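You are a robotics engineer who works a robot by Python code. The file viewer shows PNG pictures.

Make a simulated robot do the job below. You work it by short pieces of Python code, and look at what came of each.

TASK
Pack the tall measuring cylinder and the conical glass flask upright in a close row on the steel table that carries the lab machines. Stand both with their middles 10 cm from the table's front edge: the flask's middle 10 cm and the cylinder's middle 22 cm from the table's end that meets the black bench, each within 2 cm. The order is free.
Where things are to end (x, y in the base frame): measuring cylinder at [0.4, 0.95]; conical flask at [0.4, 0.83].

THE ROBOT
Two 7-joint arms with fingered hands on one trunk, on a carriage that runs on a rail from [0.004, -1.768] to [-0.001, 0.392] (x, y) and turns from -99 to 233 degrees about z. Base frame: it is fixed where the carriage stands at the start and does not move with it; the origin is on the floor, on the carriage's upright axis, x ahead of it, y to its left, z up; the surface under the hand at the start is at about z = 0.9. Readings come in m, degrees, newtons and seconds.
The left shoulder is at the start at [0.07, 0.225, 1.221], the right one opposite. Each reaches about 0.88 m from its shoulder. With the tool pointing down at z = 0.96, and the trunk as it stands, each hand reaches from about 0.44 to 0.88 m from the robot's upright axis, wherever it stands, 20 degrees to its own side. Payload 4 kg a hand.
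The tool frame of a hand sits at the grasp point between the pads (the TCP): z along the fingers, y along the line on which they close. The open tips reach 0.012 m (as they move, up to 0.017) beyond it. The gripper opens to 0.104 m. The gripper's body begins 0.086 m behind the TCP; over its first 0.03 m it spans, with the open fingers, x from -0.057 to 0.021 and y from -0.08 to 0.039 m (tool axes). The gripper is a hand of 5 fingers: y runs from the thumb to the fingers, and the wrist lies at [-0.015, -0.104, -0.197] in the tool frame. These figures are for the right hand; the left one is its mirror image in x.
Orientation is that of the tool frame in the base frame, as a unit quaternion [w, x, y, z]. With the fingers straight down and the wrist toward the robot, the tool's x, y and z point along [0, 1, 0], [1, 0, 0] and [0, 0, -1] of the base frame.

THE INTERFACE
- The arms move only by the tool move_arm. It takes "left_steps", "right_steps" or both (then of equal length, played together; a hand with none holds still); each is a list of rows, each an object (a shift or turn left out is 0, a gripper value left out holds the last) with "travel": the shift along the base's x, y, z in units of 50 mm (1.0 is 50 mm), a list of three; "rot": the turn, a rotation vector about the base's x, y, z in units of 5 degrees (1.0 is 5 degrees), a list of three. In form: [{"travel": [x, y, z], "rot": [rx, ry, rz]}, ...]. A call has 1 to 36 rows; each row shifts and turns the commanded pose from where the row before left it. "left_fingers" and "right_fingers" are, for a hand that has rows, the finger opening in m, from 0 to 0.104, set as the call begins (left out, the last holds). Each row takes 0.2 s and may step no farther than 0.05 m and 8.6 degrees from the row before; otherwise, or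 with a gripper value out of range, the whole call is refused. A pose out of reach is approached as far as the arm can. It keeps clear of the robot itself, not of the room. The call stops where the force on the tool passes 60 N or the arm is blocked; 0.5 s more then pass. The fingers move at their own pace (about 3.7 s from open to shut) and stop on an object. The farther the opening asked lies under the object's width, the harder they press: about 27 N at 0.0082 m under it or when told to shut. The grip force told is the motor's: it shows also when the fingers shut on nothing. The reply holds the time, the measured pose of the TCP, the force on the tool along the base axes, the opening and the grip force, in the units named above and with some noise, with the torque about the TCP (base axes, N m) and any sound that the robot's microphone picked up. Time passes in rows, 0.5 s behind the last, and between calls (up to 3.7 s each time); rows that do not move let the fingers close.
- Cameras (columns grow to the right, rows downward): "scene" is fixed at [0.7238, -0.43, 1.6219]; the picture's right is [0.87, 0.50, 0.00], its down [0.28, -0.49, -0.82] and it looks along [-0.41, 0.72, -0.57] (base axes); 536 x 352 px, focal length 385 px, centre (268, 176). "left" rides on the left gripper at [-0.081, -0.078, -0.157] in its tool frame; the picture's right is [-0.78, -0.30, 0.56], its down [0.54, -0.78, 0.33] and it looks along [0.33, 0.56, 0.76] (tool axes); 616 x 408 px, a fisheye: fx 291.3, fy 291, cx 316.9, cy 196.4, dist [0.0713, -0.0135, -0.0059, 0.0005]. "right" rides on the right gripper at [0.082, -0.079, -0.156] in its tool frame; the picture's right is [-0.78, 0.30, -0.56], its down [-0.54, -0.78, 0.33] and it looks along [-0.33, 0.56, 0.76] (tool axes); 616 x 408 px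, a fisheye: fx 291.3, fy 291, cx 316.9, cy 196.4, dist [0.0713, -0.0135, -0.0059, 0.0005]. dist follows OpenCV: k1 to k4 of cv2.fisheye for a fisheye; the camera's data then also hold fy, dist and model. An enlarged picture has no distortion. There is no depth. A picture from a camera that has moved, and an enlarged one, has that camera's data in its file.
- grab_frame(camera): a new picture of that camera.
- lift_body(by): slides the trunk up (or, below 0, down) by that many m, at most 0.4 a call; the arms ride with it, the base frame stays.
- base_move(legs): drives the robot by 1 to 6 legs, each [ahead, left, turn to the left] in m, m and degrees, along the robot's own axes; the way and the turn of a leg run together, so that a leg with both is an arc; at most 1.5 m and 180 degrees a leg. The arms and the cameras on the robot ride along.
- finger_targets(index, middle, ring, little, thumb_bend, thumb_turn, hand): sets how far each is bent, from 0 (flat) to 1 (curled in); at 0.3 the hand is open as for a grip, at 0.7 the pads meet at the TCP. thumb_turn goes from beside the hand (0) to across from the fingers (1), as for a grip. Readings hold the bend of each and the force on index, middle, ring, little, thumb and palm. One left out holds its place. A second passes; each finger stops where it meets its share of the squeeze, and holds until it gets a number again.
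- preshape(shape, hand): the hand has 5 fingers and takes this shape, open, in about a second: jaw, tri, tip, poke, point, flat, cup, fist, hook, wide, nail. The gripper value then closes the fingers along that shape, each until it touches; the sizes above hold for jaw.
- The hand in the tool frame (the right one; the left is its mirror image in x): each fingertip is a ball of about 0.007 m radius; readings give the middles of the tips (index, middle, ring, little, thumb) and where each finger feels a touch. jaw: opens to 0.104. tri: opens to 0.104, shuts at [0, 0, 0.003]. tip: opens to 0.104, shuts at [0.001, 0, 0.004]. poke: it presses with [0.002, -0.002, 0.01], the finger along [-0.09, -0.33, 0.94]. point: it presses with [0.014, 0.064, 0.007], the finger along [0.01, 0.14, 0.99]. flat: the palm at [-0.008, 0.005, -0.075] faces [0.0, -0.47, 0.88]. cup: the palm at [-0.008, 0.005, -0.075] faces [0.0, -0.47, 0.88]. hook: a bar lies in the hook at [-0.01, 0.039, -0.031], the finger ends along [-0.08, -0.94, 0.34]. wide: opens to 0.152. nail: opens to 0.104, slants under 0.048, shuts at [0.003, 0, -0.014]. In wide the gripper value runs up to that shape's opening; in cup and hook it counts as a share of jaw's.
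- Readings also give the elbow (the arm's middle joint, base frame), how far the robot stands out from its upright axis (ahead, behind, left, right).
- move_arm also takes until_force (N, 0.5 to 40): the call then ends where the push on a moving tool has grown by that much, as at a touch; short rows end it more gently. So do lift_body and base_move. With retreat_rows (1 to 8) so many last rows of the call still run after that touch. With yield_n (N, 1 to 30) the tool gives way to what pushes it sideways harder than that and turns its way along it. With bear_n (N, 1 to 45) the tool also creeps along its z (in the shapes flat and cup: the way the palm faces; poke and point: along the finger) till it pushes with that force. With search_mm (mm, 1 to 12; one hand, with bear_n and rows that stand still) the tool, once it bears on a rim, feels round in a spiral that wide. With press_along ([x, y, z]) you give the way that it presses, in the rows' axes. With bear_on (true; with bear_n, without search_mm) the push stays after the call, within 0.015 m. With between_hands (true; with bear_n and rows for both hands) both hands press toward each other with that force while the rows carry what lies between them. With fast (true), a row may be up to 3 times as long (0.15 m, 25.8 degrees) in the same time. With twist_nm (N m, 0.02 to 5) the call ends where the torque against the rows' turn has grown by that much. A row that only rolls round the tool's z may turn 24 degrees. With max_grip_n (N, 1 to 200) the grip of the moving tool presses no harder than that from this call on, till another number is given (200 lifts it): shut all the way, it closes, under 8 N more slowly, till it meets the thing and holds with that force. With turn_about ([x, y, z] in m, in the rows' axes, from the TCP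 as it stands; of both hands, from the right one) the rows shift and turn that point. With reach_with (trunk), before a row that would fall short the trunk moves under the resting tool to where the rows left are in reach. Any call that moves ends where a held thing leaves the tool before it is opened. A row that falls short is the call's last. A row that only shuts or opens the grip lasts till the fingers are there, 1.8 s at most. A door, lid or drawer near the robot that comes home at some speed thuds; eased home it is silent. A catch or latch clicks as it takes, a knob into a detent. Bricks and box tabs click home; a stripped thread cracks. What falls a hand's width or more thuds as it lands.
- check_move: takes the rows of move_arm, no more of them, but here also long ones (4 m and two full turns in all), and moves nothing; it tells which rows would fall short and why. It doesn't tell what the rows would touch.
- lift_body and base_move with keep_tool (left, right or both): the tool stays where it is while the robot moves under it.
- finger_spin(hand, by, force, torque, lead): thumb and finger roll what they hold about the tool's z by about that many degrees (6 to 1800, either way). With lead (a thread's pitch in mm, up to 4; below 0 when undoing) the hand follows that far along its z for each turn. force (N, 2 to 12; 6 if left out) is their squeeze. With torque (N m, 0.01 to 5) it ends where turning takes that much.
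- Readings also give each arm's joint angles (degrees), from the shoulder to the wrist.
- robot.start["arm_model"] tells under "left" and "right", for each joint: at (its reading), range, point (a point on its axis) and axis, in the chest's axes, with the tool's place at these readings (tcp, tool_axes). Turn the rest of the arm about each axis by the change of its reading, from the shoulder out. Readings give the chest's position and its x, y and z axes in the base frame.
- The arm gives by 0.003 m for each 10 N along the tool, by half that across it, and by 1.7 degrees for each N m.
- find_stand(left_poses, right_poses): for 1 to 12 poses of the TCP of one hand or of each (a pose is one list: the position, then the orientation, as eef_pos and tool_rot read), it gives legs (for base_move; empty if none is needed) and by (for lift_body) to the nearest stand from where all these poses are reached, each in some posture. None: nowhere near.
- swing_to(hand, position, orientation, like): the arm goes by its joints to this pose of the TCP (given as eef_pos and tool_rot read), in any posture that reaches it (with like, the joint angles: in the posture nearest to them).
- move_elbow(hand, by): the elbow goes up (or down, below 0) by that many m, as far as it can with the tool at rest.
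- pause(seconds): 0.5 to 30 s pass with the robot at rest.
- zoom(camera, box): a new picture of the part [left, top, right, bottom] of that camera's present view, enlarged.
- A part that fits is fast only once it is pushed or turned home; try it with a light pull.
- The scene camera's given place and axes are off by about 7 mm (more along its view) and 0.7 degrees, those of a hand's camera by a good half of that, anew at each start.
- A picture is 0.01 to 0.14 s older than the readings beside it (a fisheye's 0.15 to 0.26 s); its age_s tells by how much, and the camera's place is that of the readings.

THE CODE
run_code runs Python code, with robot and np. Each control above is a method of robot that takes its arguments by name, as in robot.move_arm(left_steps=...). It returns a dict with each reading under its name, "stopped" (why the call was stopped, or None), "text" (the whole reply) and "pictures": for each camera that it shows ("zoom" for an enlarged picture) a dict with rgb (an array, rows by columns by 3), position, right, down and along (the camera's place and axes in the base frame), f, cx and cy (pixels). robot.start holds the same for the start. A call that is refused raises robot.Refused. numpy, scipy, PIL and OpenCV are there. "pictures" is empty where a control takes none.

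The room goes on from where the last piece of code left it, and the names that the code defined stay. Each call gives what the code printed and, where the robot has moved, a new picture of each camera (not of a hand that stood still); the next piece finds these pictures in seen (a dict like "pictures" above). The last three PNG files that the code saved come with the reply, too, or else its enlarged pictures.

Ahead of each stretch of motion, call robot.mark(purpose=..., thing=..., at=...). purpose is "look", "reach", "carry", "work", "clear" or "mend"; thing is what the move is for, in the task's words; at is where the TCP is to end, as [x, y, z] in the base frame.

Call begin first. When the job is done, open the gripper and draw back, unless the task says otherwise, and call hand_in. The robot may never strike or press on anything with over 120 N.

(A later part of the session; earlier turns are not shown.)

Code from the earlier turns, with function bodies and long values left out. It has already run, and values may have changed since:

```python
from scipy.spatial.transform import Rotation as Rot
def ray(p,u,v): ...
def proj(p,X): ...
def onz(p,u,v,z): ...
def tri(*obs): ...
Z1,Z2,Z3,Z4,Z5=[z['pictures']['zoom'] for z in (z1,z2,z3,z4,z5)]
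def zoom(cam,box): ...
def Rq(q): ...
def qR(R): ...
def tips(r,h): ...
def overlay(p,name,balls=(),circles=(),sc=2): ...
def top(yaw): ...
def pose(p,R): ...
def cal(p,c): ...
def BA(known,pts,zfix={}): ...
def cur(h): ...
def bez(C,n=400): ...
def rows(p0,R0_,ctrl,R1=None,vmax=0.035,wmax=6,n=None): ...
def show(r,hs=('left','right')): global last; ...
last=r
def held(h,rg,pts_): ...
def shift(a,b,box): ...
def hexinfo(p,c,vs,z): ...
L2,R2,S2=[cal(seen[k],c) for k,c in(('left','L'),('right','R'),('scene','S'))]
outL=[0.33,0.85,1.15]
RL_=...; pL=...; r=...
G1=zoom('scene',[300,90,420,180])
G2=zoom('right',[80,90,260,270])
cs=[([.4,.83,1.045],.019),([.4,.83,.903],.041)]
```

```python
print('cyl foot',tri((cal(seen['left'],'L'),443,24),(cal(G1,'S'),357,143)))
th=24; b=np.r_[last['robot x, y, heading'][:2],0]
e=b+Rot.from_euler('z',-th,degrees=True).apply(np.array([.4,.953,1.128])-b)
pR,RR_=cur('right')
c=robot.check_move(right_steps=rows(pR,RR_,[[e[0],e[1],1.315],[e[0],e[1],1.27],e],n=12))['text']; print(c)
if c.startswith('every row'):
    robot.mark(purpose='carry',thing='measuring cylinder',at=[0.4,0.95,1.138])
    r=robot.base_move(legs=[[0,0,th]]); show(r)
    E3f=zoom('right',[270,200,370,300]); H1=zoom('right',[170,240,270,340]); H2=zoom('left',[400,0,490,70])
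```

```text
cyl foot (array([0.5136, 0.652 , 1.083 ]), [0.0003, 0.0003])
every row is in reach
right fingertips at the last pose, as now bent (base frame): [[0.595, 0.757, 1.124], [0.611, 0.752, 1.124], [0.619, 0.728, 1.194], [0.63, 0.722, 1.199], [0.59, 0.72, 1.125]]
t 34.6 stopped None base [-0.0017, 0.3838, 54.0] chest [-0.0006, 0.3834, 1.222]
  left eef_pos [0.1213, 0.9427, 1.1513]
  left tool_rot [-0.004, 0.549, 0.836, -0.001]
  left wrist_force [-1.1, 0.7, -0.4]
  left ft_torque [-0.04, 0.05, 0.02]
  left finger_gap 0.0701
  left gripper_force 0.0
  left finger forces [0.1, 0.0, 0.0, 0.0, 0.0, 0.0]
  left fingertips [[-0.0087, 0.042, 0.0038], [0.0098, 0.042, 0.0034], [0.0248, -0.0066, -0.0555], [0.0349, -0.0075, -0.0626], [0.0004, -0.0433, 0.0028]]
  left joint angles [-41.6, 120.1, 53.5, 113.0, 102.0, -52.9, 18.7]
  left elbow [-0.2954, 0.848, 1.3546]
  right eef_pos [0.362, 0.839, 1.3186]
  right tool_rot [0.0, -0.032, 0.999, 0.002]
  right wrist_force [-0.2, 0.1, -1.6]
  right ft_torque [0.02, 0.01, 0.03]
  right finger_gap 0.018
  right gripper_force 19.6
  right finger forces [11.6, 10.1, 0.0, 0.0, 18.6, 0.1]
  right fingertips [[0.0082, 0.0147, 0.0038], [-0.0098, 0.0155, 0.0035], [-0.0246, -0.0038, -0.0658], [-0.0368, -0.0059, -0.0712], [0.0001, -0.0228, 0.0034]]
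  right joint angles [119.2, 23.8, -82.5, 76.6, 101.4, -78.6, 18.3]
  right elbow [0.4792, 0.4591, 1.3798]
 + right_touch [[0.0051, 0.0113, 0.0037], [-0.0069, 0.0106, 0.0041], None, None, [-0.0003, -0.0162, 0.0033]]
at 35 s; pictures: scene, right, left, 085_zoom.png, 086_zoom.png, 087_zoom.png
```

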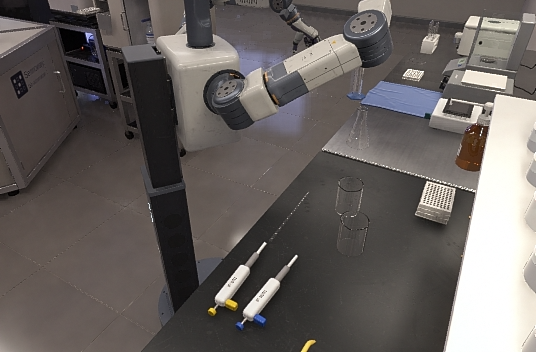

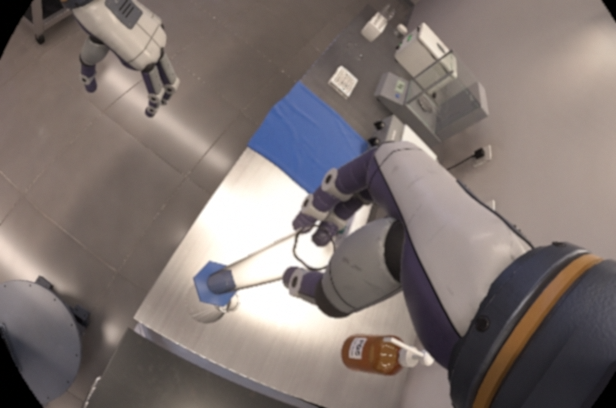

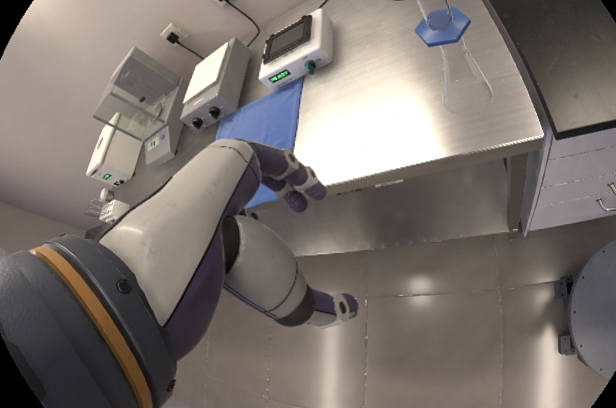

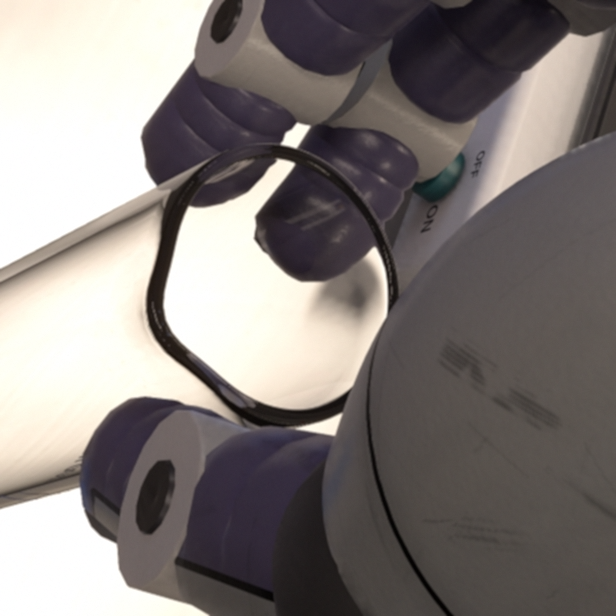

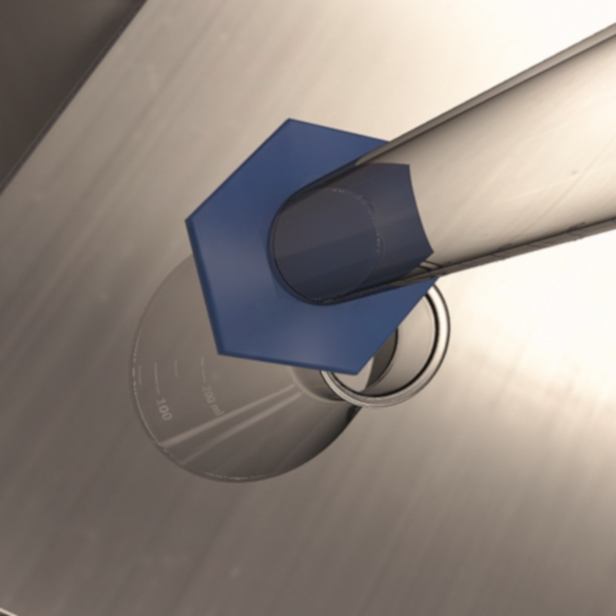

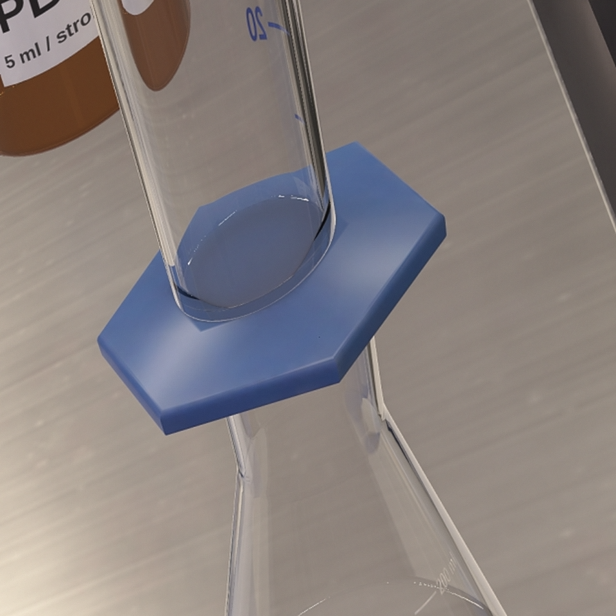

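```python
foot,er=tri((cal(H1,'R'),321,249),(cal(H2,'L'),258,284)); pR,RR_=cur('right'); off=foot-pR
print(foot,er,off)
assert np.linalg.norm(off[:2])<.012 and -.243<off[2]<-.228
e=np.array([.4-off[0],.95-off[1],1.151])
robot.mark(purpose='carry',thing='measuring cylinder',at=[float(e[0]),float(e[1]),1.139])
r=robot.move_arm(right_steps=rows(pR,RR_,[[e[0]-.005,e[1]-.01,1.32],[e[0],e[1],1.29],e],n=12)); show(r,['right'])
u,v=proj(cal(seen['left'],'L'),[.4,.95,.93])
H3=zoom('right',[170,240,270,340]); H4=zoom('left',[u-45,v-45,u+45,v+45]); H5=zoom('scene',[300,60,440,160])
```

```text
[0.3663 0.8335 1.0816] [0.0013, 0.0013] [ 0.0043 -0.0055 -0.237 ]
t 37.5 stopped None base [-0.0016, 0.3838, 54.1] chest [-0.0001, 0.3852, 1.2206]
  right eef_pos [0.3946, 0.9552, 1.1504]
  right tool_rot [0.0, -0.032, 0.999, 0.002]
  right wrist_force [-0.6, 0.2, -2.4]
  right ft_torque [0.0, 0.0, 0.03]
  right finger_gap 0.018
  right gripper_force 20.1
  right finger forces [11.6, 10.1, 0.0, 0.0, 18.6, 0.0]
  right fingertips [[0.0082, 0.0147, 0.0038], [-0.0098, 0.0155, 0.0035], [-0.0246, -0.0038, -0.0658], [-0.0368, -0.0059, -0.0712], [0.0001, -0.0228, 0.0034]]
  right joint angles [102.4, 13.2, -88.9, 60.3, 93.2, -62.6, 8.8]
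  right elbow [0.4621, 0.5392, 1.2919]
 + right_touch [[0.0066, 0.0114, 0.0046], [-0.007, 0.0112, 0.0045], None, None, [0.0, -0.017, 0.0027]]
 + right joints allow a turn about the tool's z of [90.0, -40.0]
at 37 s; pictures: scene, right, 090_zoom.png, 091_zoom.png, 092_zoom.png
```

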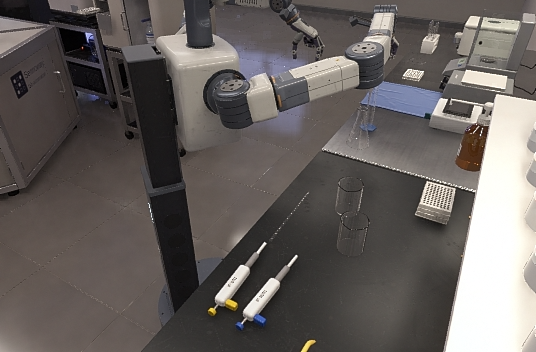

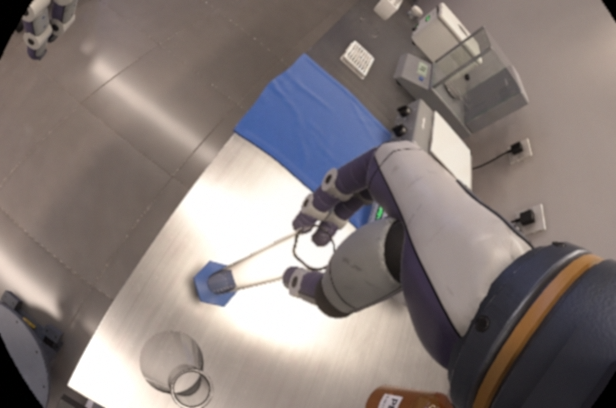

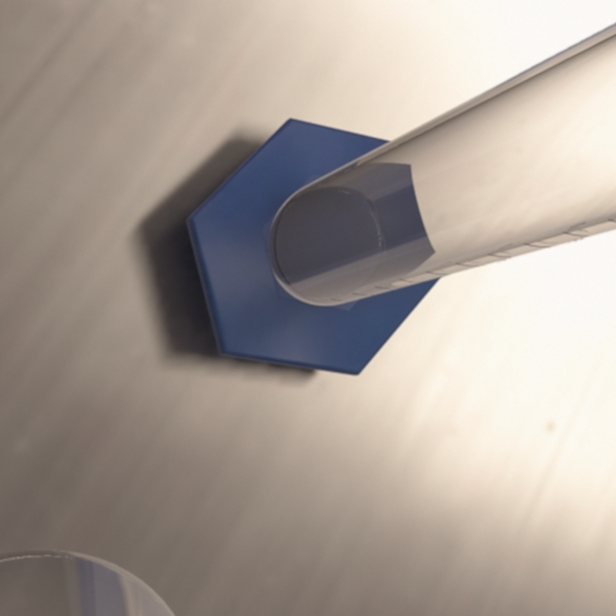

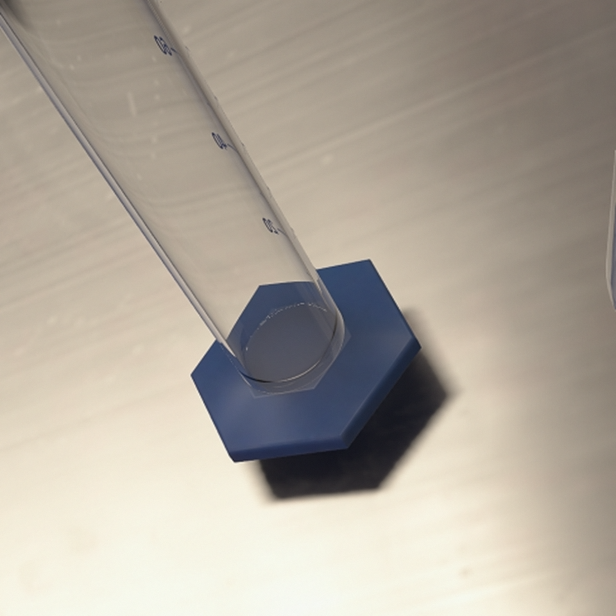

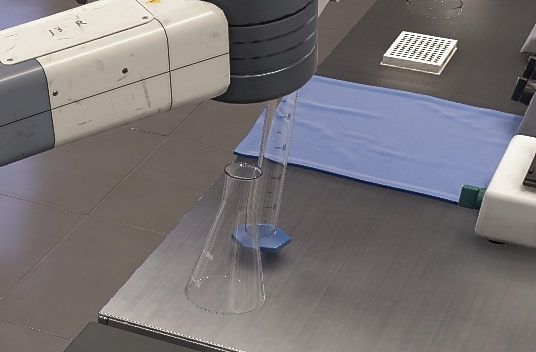

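```python
print(tri((cal(H3,'R'),322,249),(cal(H4,'L'),299,357),(cal(H5,'S'),261,238)))
r=robot.move_arm(right_steps=[{'travel':[0,0,-.04]}]*11,until_force=2.5); show(r,['right'])
H4b=zoom('left',[u-45,v-45,u+45,v+45])
```

```text
(array([0.4003, 0.9496, 0.9168]), [0.0006, 0.0012, 0.0007])
t 39.7 stopped stopped in row 9 (right hand): the force on the tool changed by as much as was asked; the commanded pose now lies on the row's line, as far along as the tool got base [-0.0017, 0.3838, 54.1] chest [-0.0, 0.3852, 1.2206]
  right eef_pos [0.3954, 0.9552, 1.1391]
  right tool_rot [0.0, -0.032, 0.999, 0.002]
  right wrist_force [-0.1, 0.5, -0.5]
  right ft_torque [0.01, 0.01, 0.02]
  right finger_gap 0.0179
  right gripper_force 20.1
  right finger forces [11.6, 10.5, 0.1, 0.0, 19.1, 0.0]
  right fingertips [[0.0082, 0.0147, 0.0038], [-0.0092, 0.0153, 0.0037], [-0.0246, -0.0038, -0.0658], [-0.0368, -0.0059, -0.0712], [-0.0016, -0.0206, 0.0031]]
  right joint angles [101.2, 13.4, -89.0, 61.0, 92.2, -61.7, 9.3]
  right elbow [0.465, 0.5366, 1.2859]
 + right_touch [[0.0063, 0.0113, 0.0039], [-0.007, 0.0111, 0.004], None, None, [-0.0011, -0.0168, 0.0031]]
 + right joints allow a turn about the tool's z of [100.0, -40.0]
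 + stopped in row 9 (right hand) the force on the tool changed by as much as was asked; the commanded pose now lies on the row's line, as far along as the tool got
at 40 s; pictures: scene, right, 095_zoom.png
```

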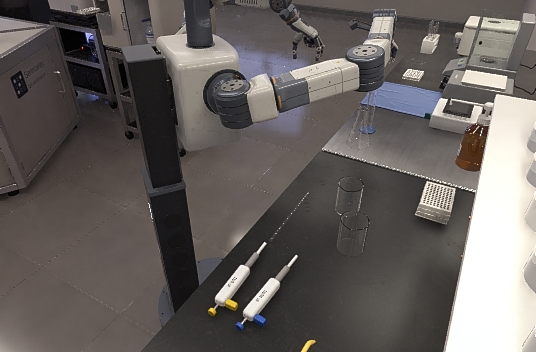

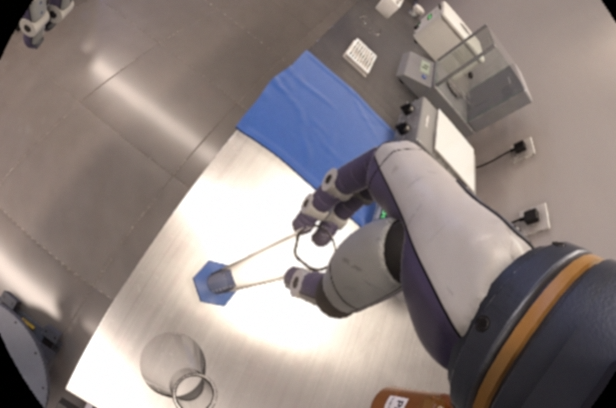

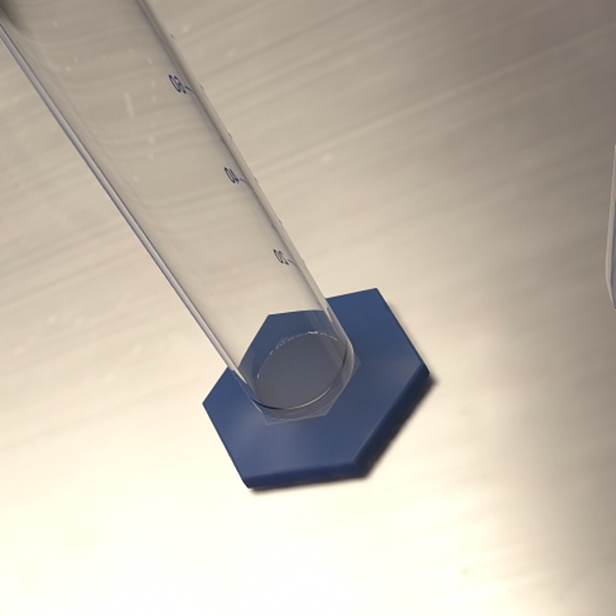

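```python
outR=[0.36,0.88,1.27]
robot.mark(purpose='clear',thing='measuring cylinder',at=outR)
r=robot.move_arm(right_steps=[{}],right_fingers=0.075); show(r,['right'])
if r['right_finger_gap']>0.06 and max(r['right_finger forces'])<0.5:
    pR,RR_=cur('right')
    r=robot.move_arm(right_steps=rows(pR,RR_,[pR+[0,0,.07],pR+[0,0,.12],outR],n=8)); show(r,['right'])
cs=[([.4,.83,1.045],.019),([.4,.83,.903],.041),([.4,.95,1.15],.015),([.4,.95,.903],.033)]
J1=zoom('scene',[300,50,440,160]); J2=zoom('left',[320,0,560,170]); J3=zoom('right',[130,170,350,350])
for J,c,n in((J1,'S','o1'),(J2,'L','o2'),(J3,'R','o3')): overlay(cal(J,c),n+'.png',circles=cs,sc=2)
```

```text
t 41.2 stopped None base [-0.0017, 0.3838, 54.1] chest [-0.0001, 0.3851, 1.2206]
  right eef_pos [0.3953, 0.9551, 1.1391]
  right tool_rot [0.0, -0.032, 0.999, 0.002]
  right wrist_force [-0.5, -0.2, -0.4]
  right ft_torque [0.02, -0.01, -0.04]
  right finger_gap 0.0771
  right gripper_force 0.0
  right finger forces [0.1, 0.1, 0.1, 0.0, 0.1, 0.1]
  right fingertips [[0.0078, 0.0448, 0.0047], [-0.0096, 0.0448, 0.004], [-0.0244, -0.0073, -0.0564], [-0.0367, -0.0088, -0.062], [0.0001, -0.0459, 0.003]]
  right joint angles [101.2, 13.4, -89.0, 61.0, 92.2, -61.8, 9.3]
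  right elbow [0.465, 0.5366, 1.2859]
 + left_mean force [0.01, 0.06, 0.17]
 + right_mean force [0.16, -0.19, 0.23]
 + right joints allow a turn about the tool's z of [100.0, -40.0]
t 43.4 stopped None base [-0.0017, 0.3838, 54.1] chest [-0.0001, 0.3852, 1.2205]
  right eef_pos [0.3603, 0.8804, 1.2692]
  right tool_rot [0.0, -0.032, 0.999, 0.002]
  right wrist_force [0.4, -0.4, 0.4]
  right ft_torque [0.0, 0.0, 0.02]
  right finger_gap 0.0774
  right gripper_force 0.0
  right finger forces [0.0, 0.1, 0.0, 0.0, 0.0, 0.1]
  right fingertips [[0.0078, 0.0448, 0.0047], [-0.0096, 0.0448, 0.004], [-0.0247, -0.0062, -0.056], [-0.0367, -0.0088, -0.062], [0.0001, -0.0459, 0.003]]
  right joint angles [113.4, 20.0, -83.3, 73.7, 96.6, -74.2, 17.8]
  right elbow [0.478, 0.4932, 1.3516]
 + right joints allow a turn about the tool's z of [110.0, -70.0]
at 43 s; pictures: scene, right, o1.png, o2.png, o3.png
```

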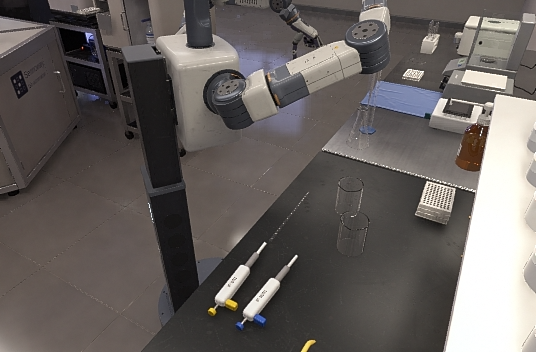

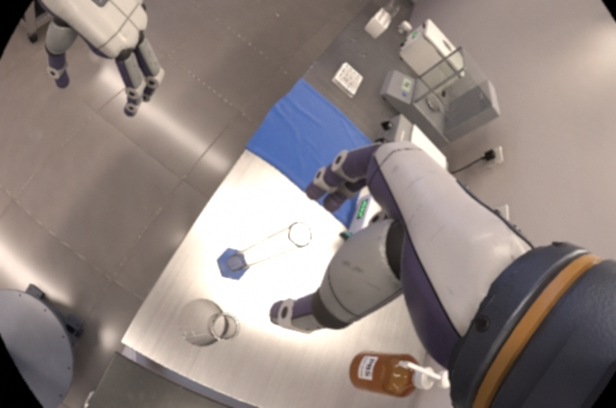

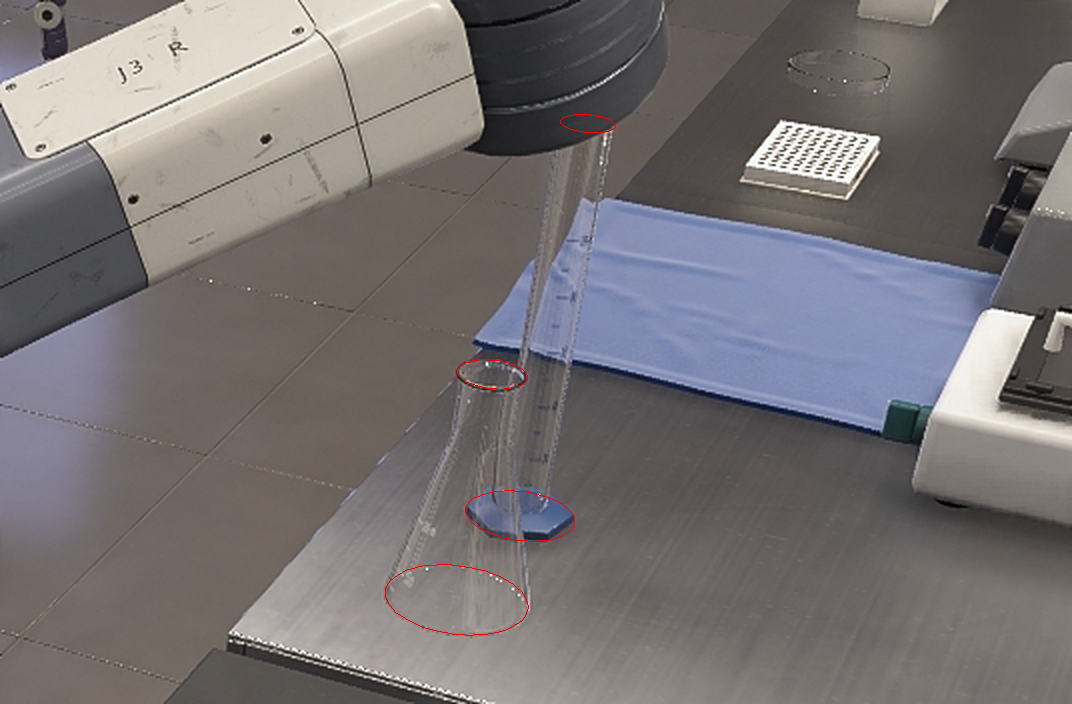

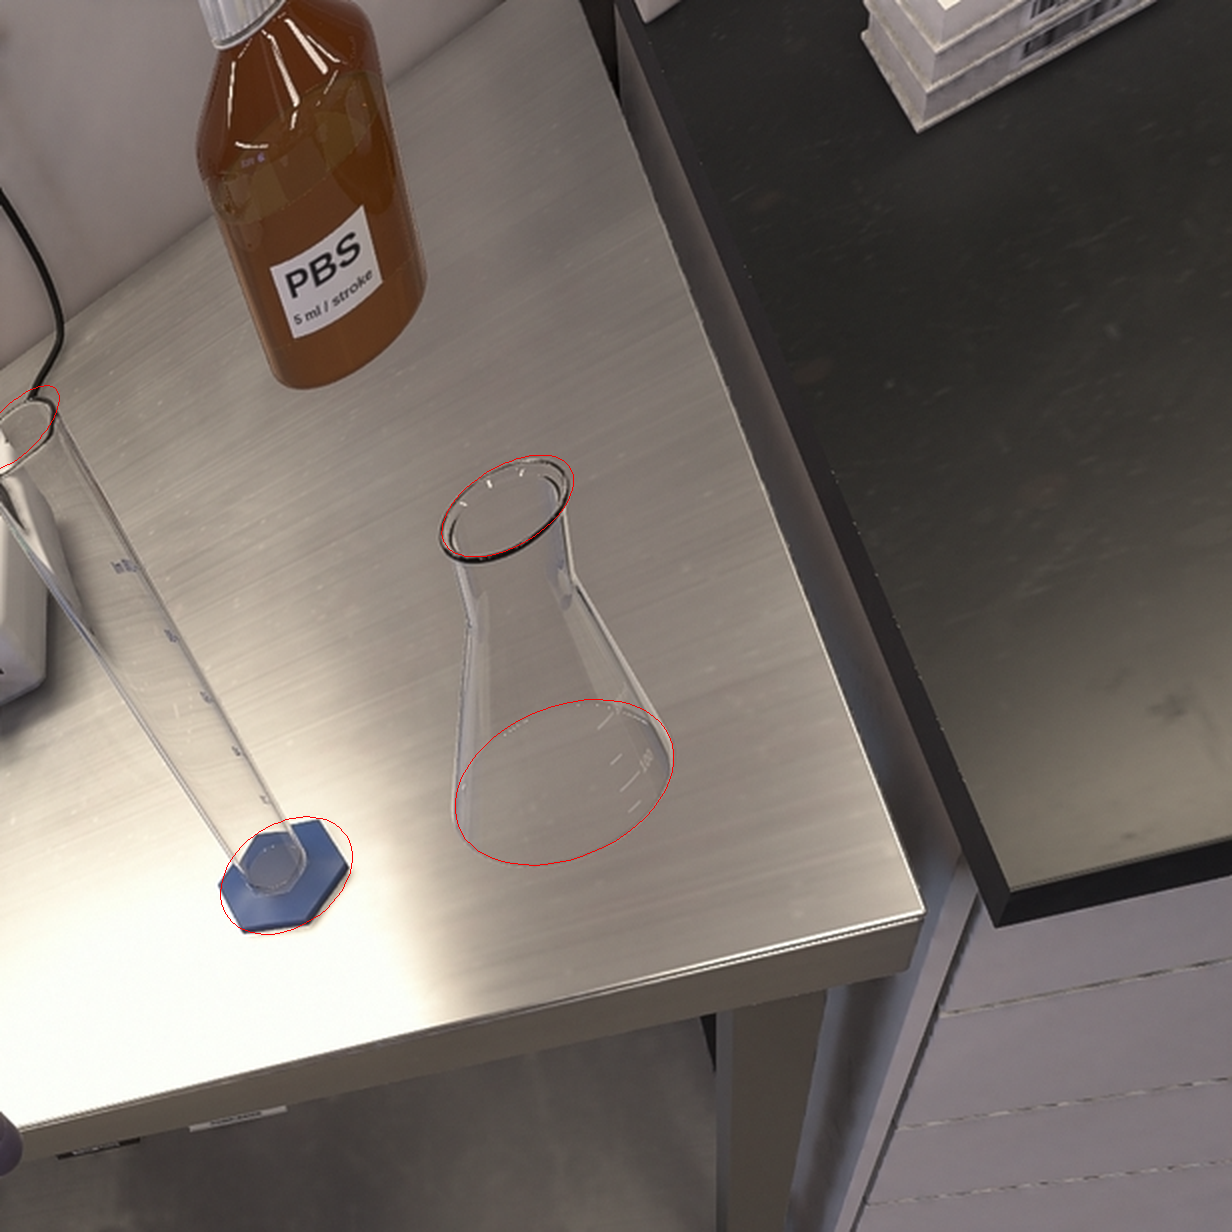

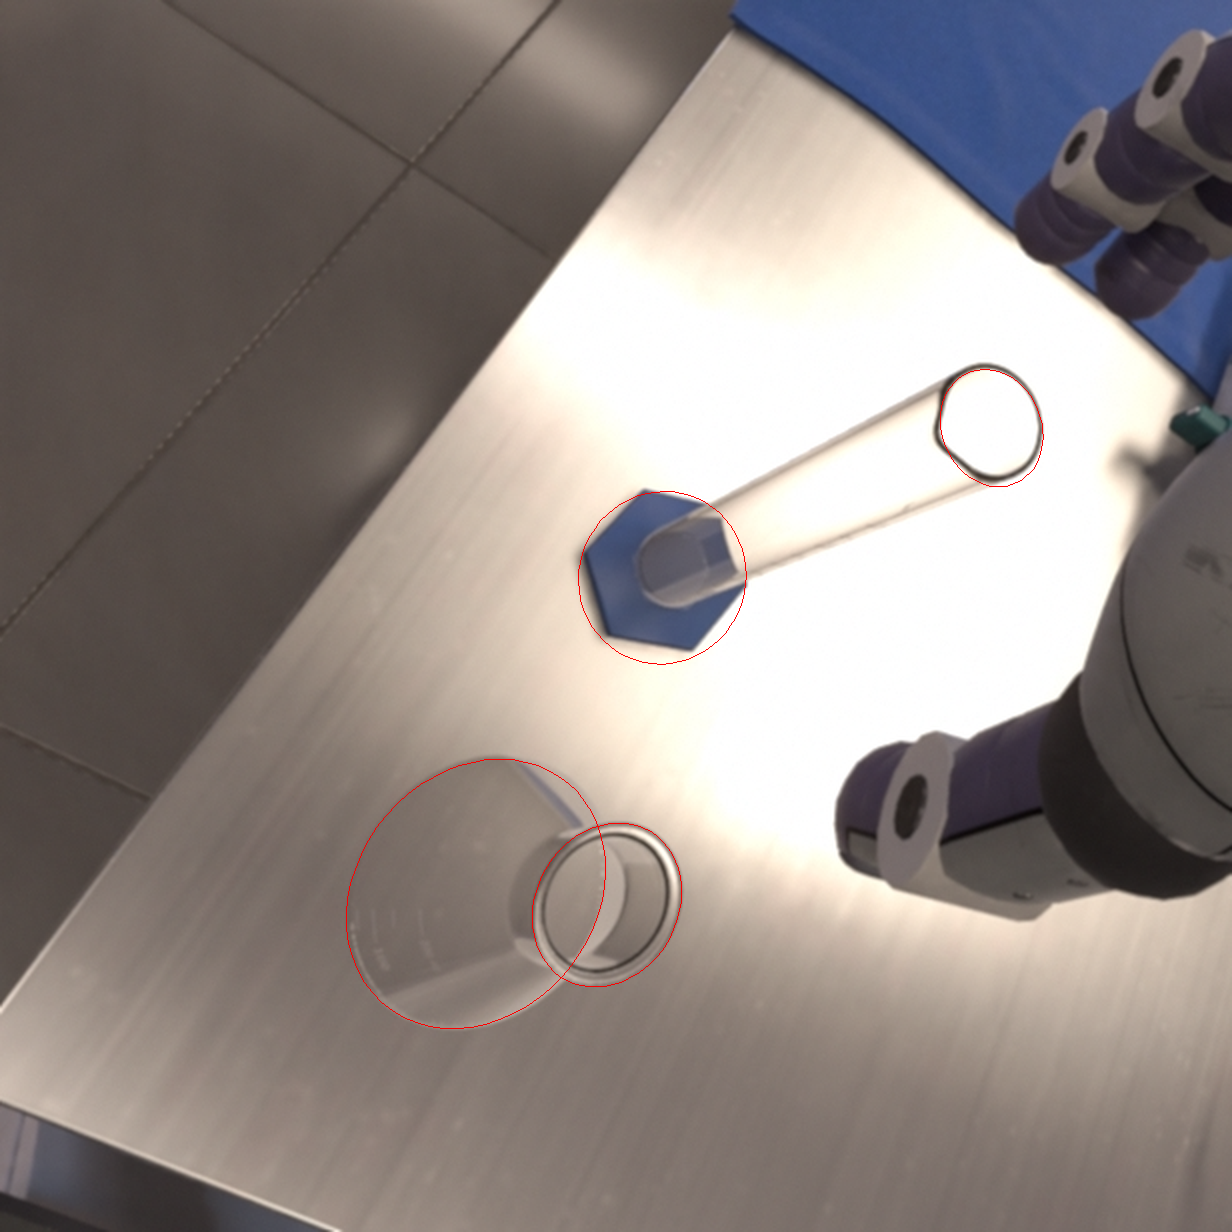

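Request:
hand_in()

```text
Handed in.
```

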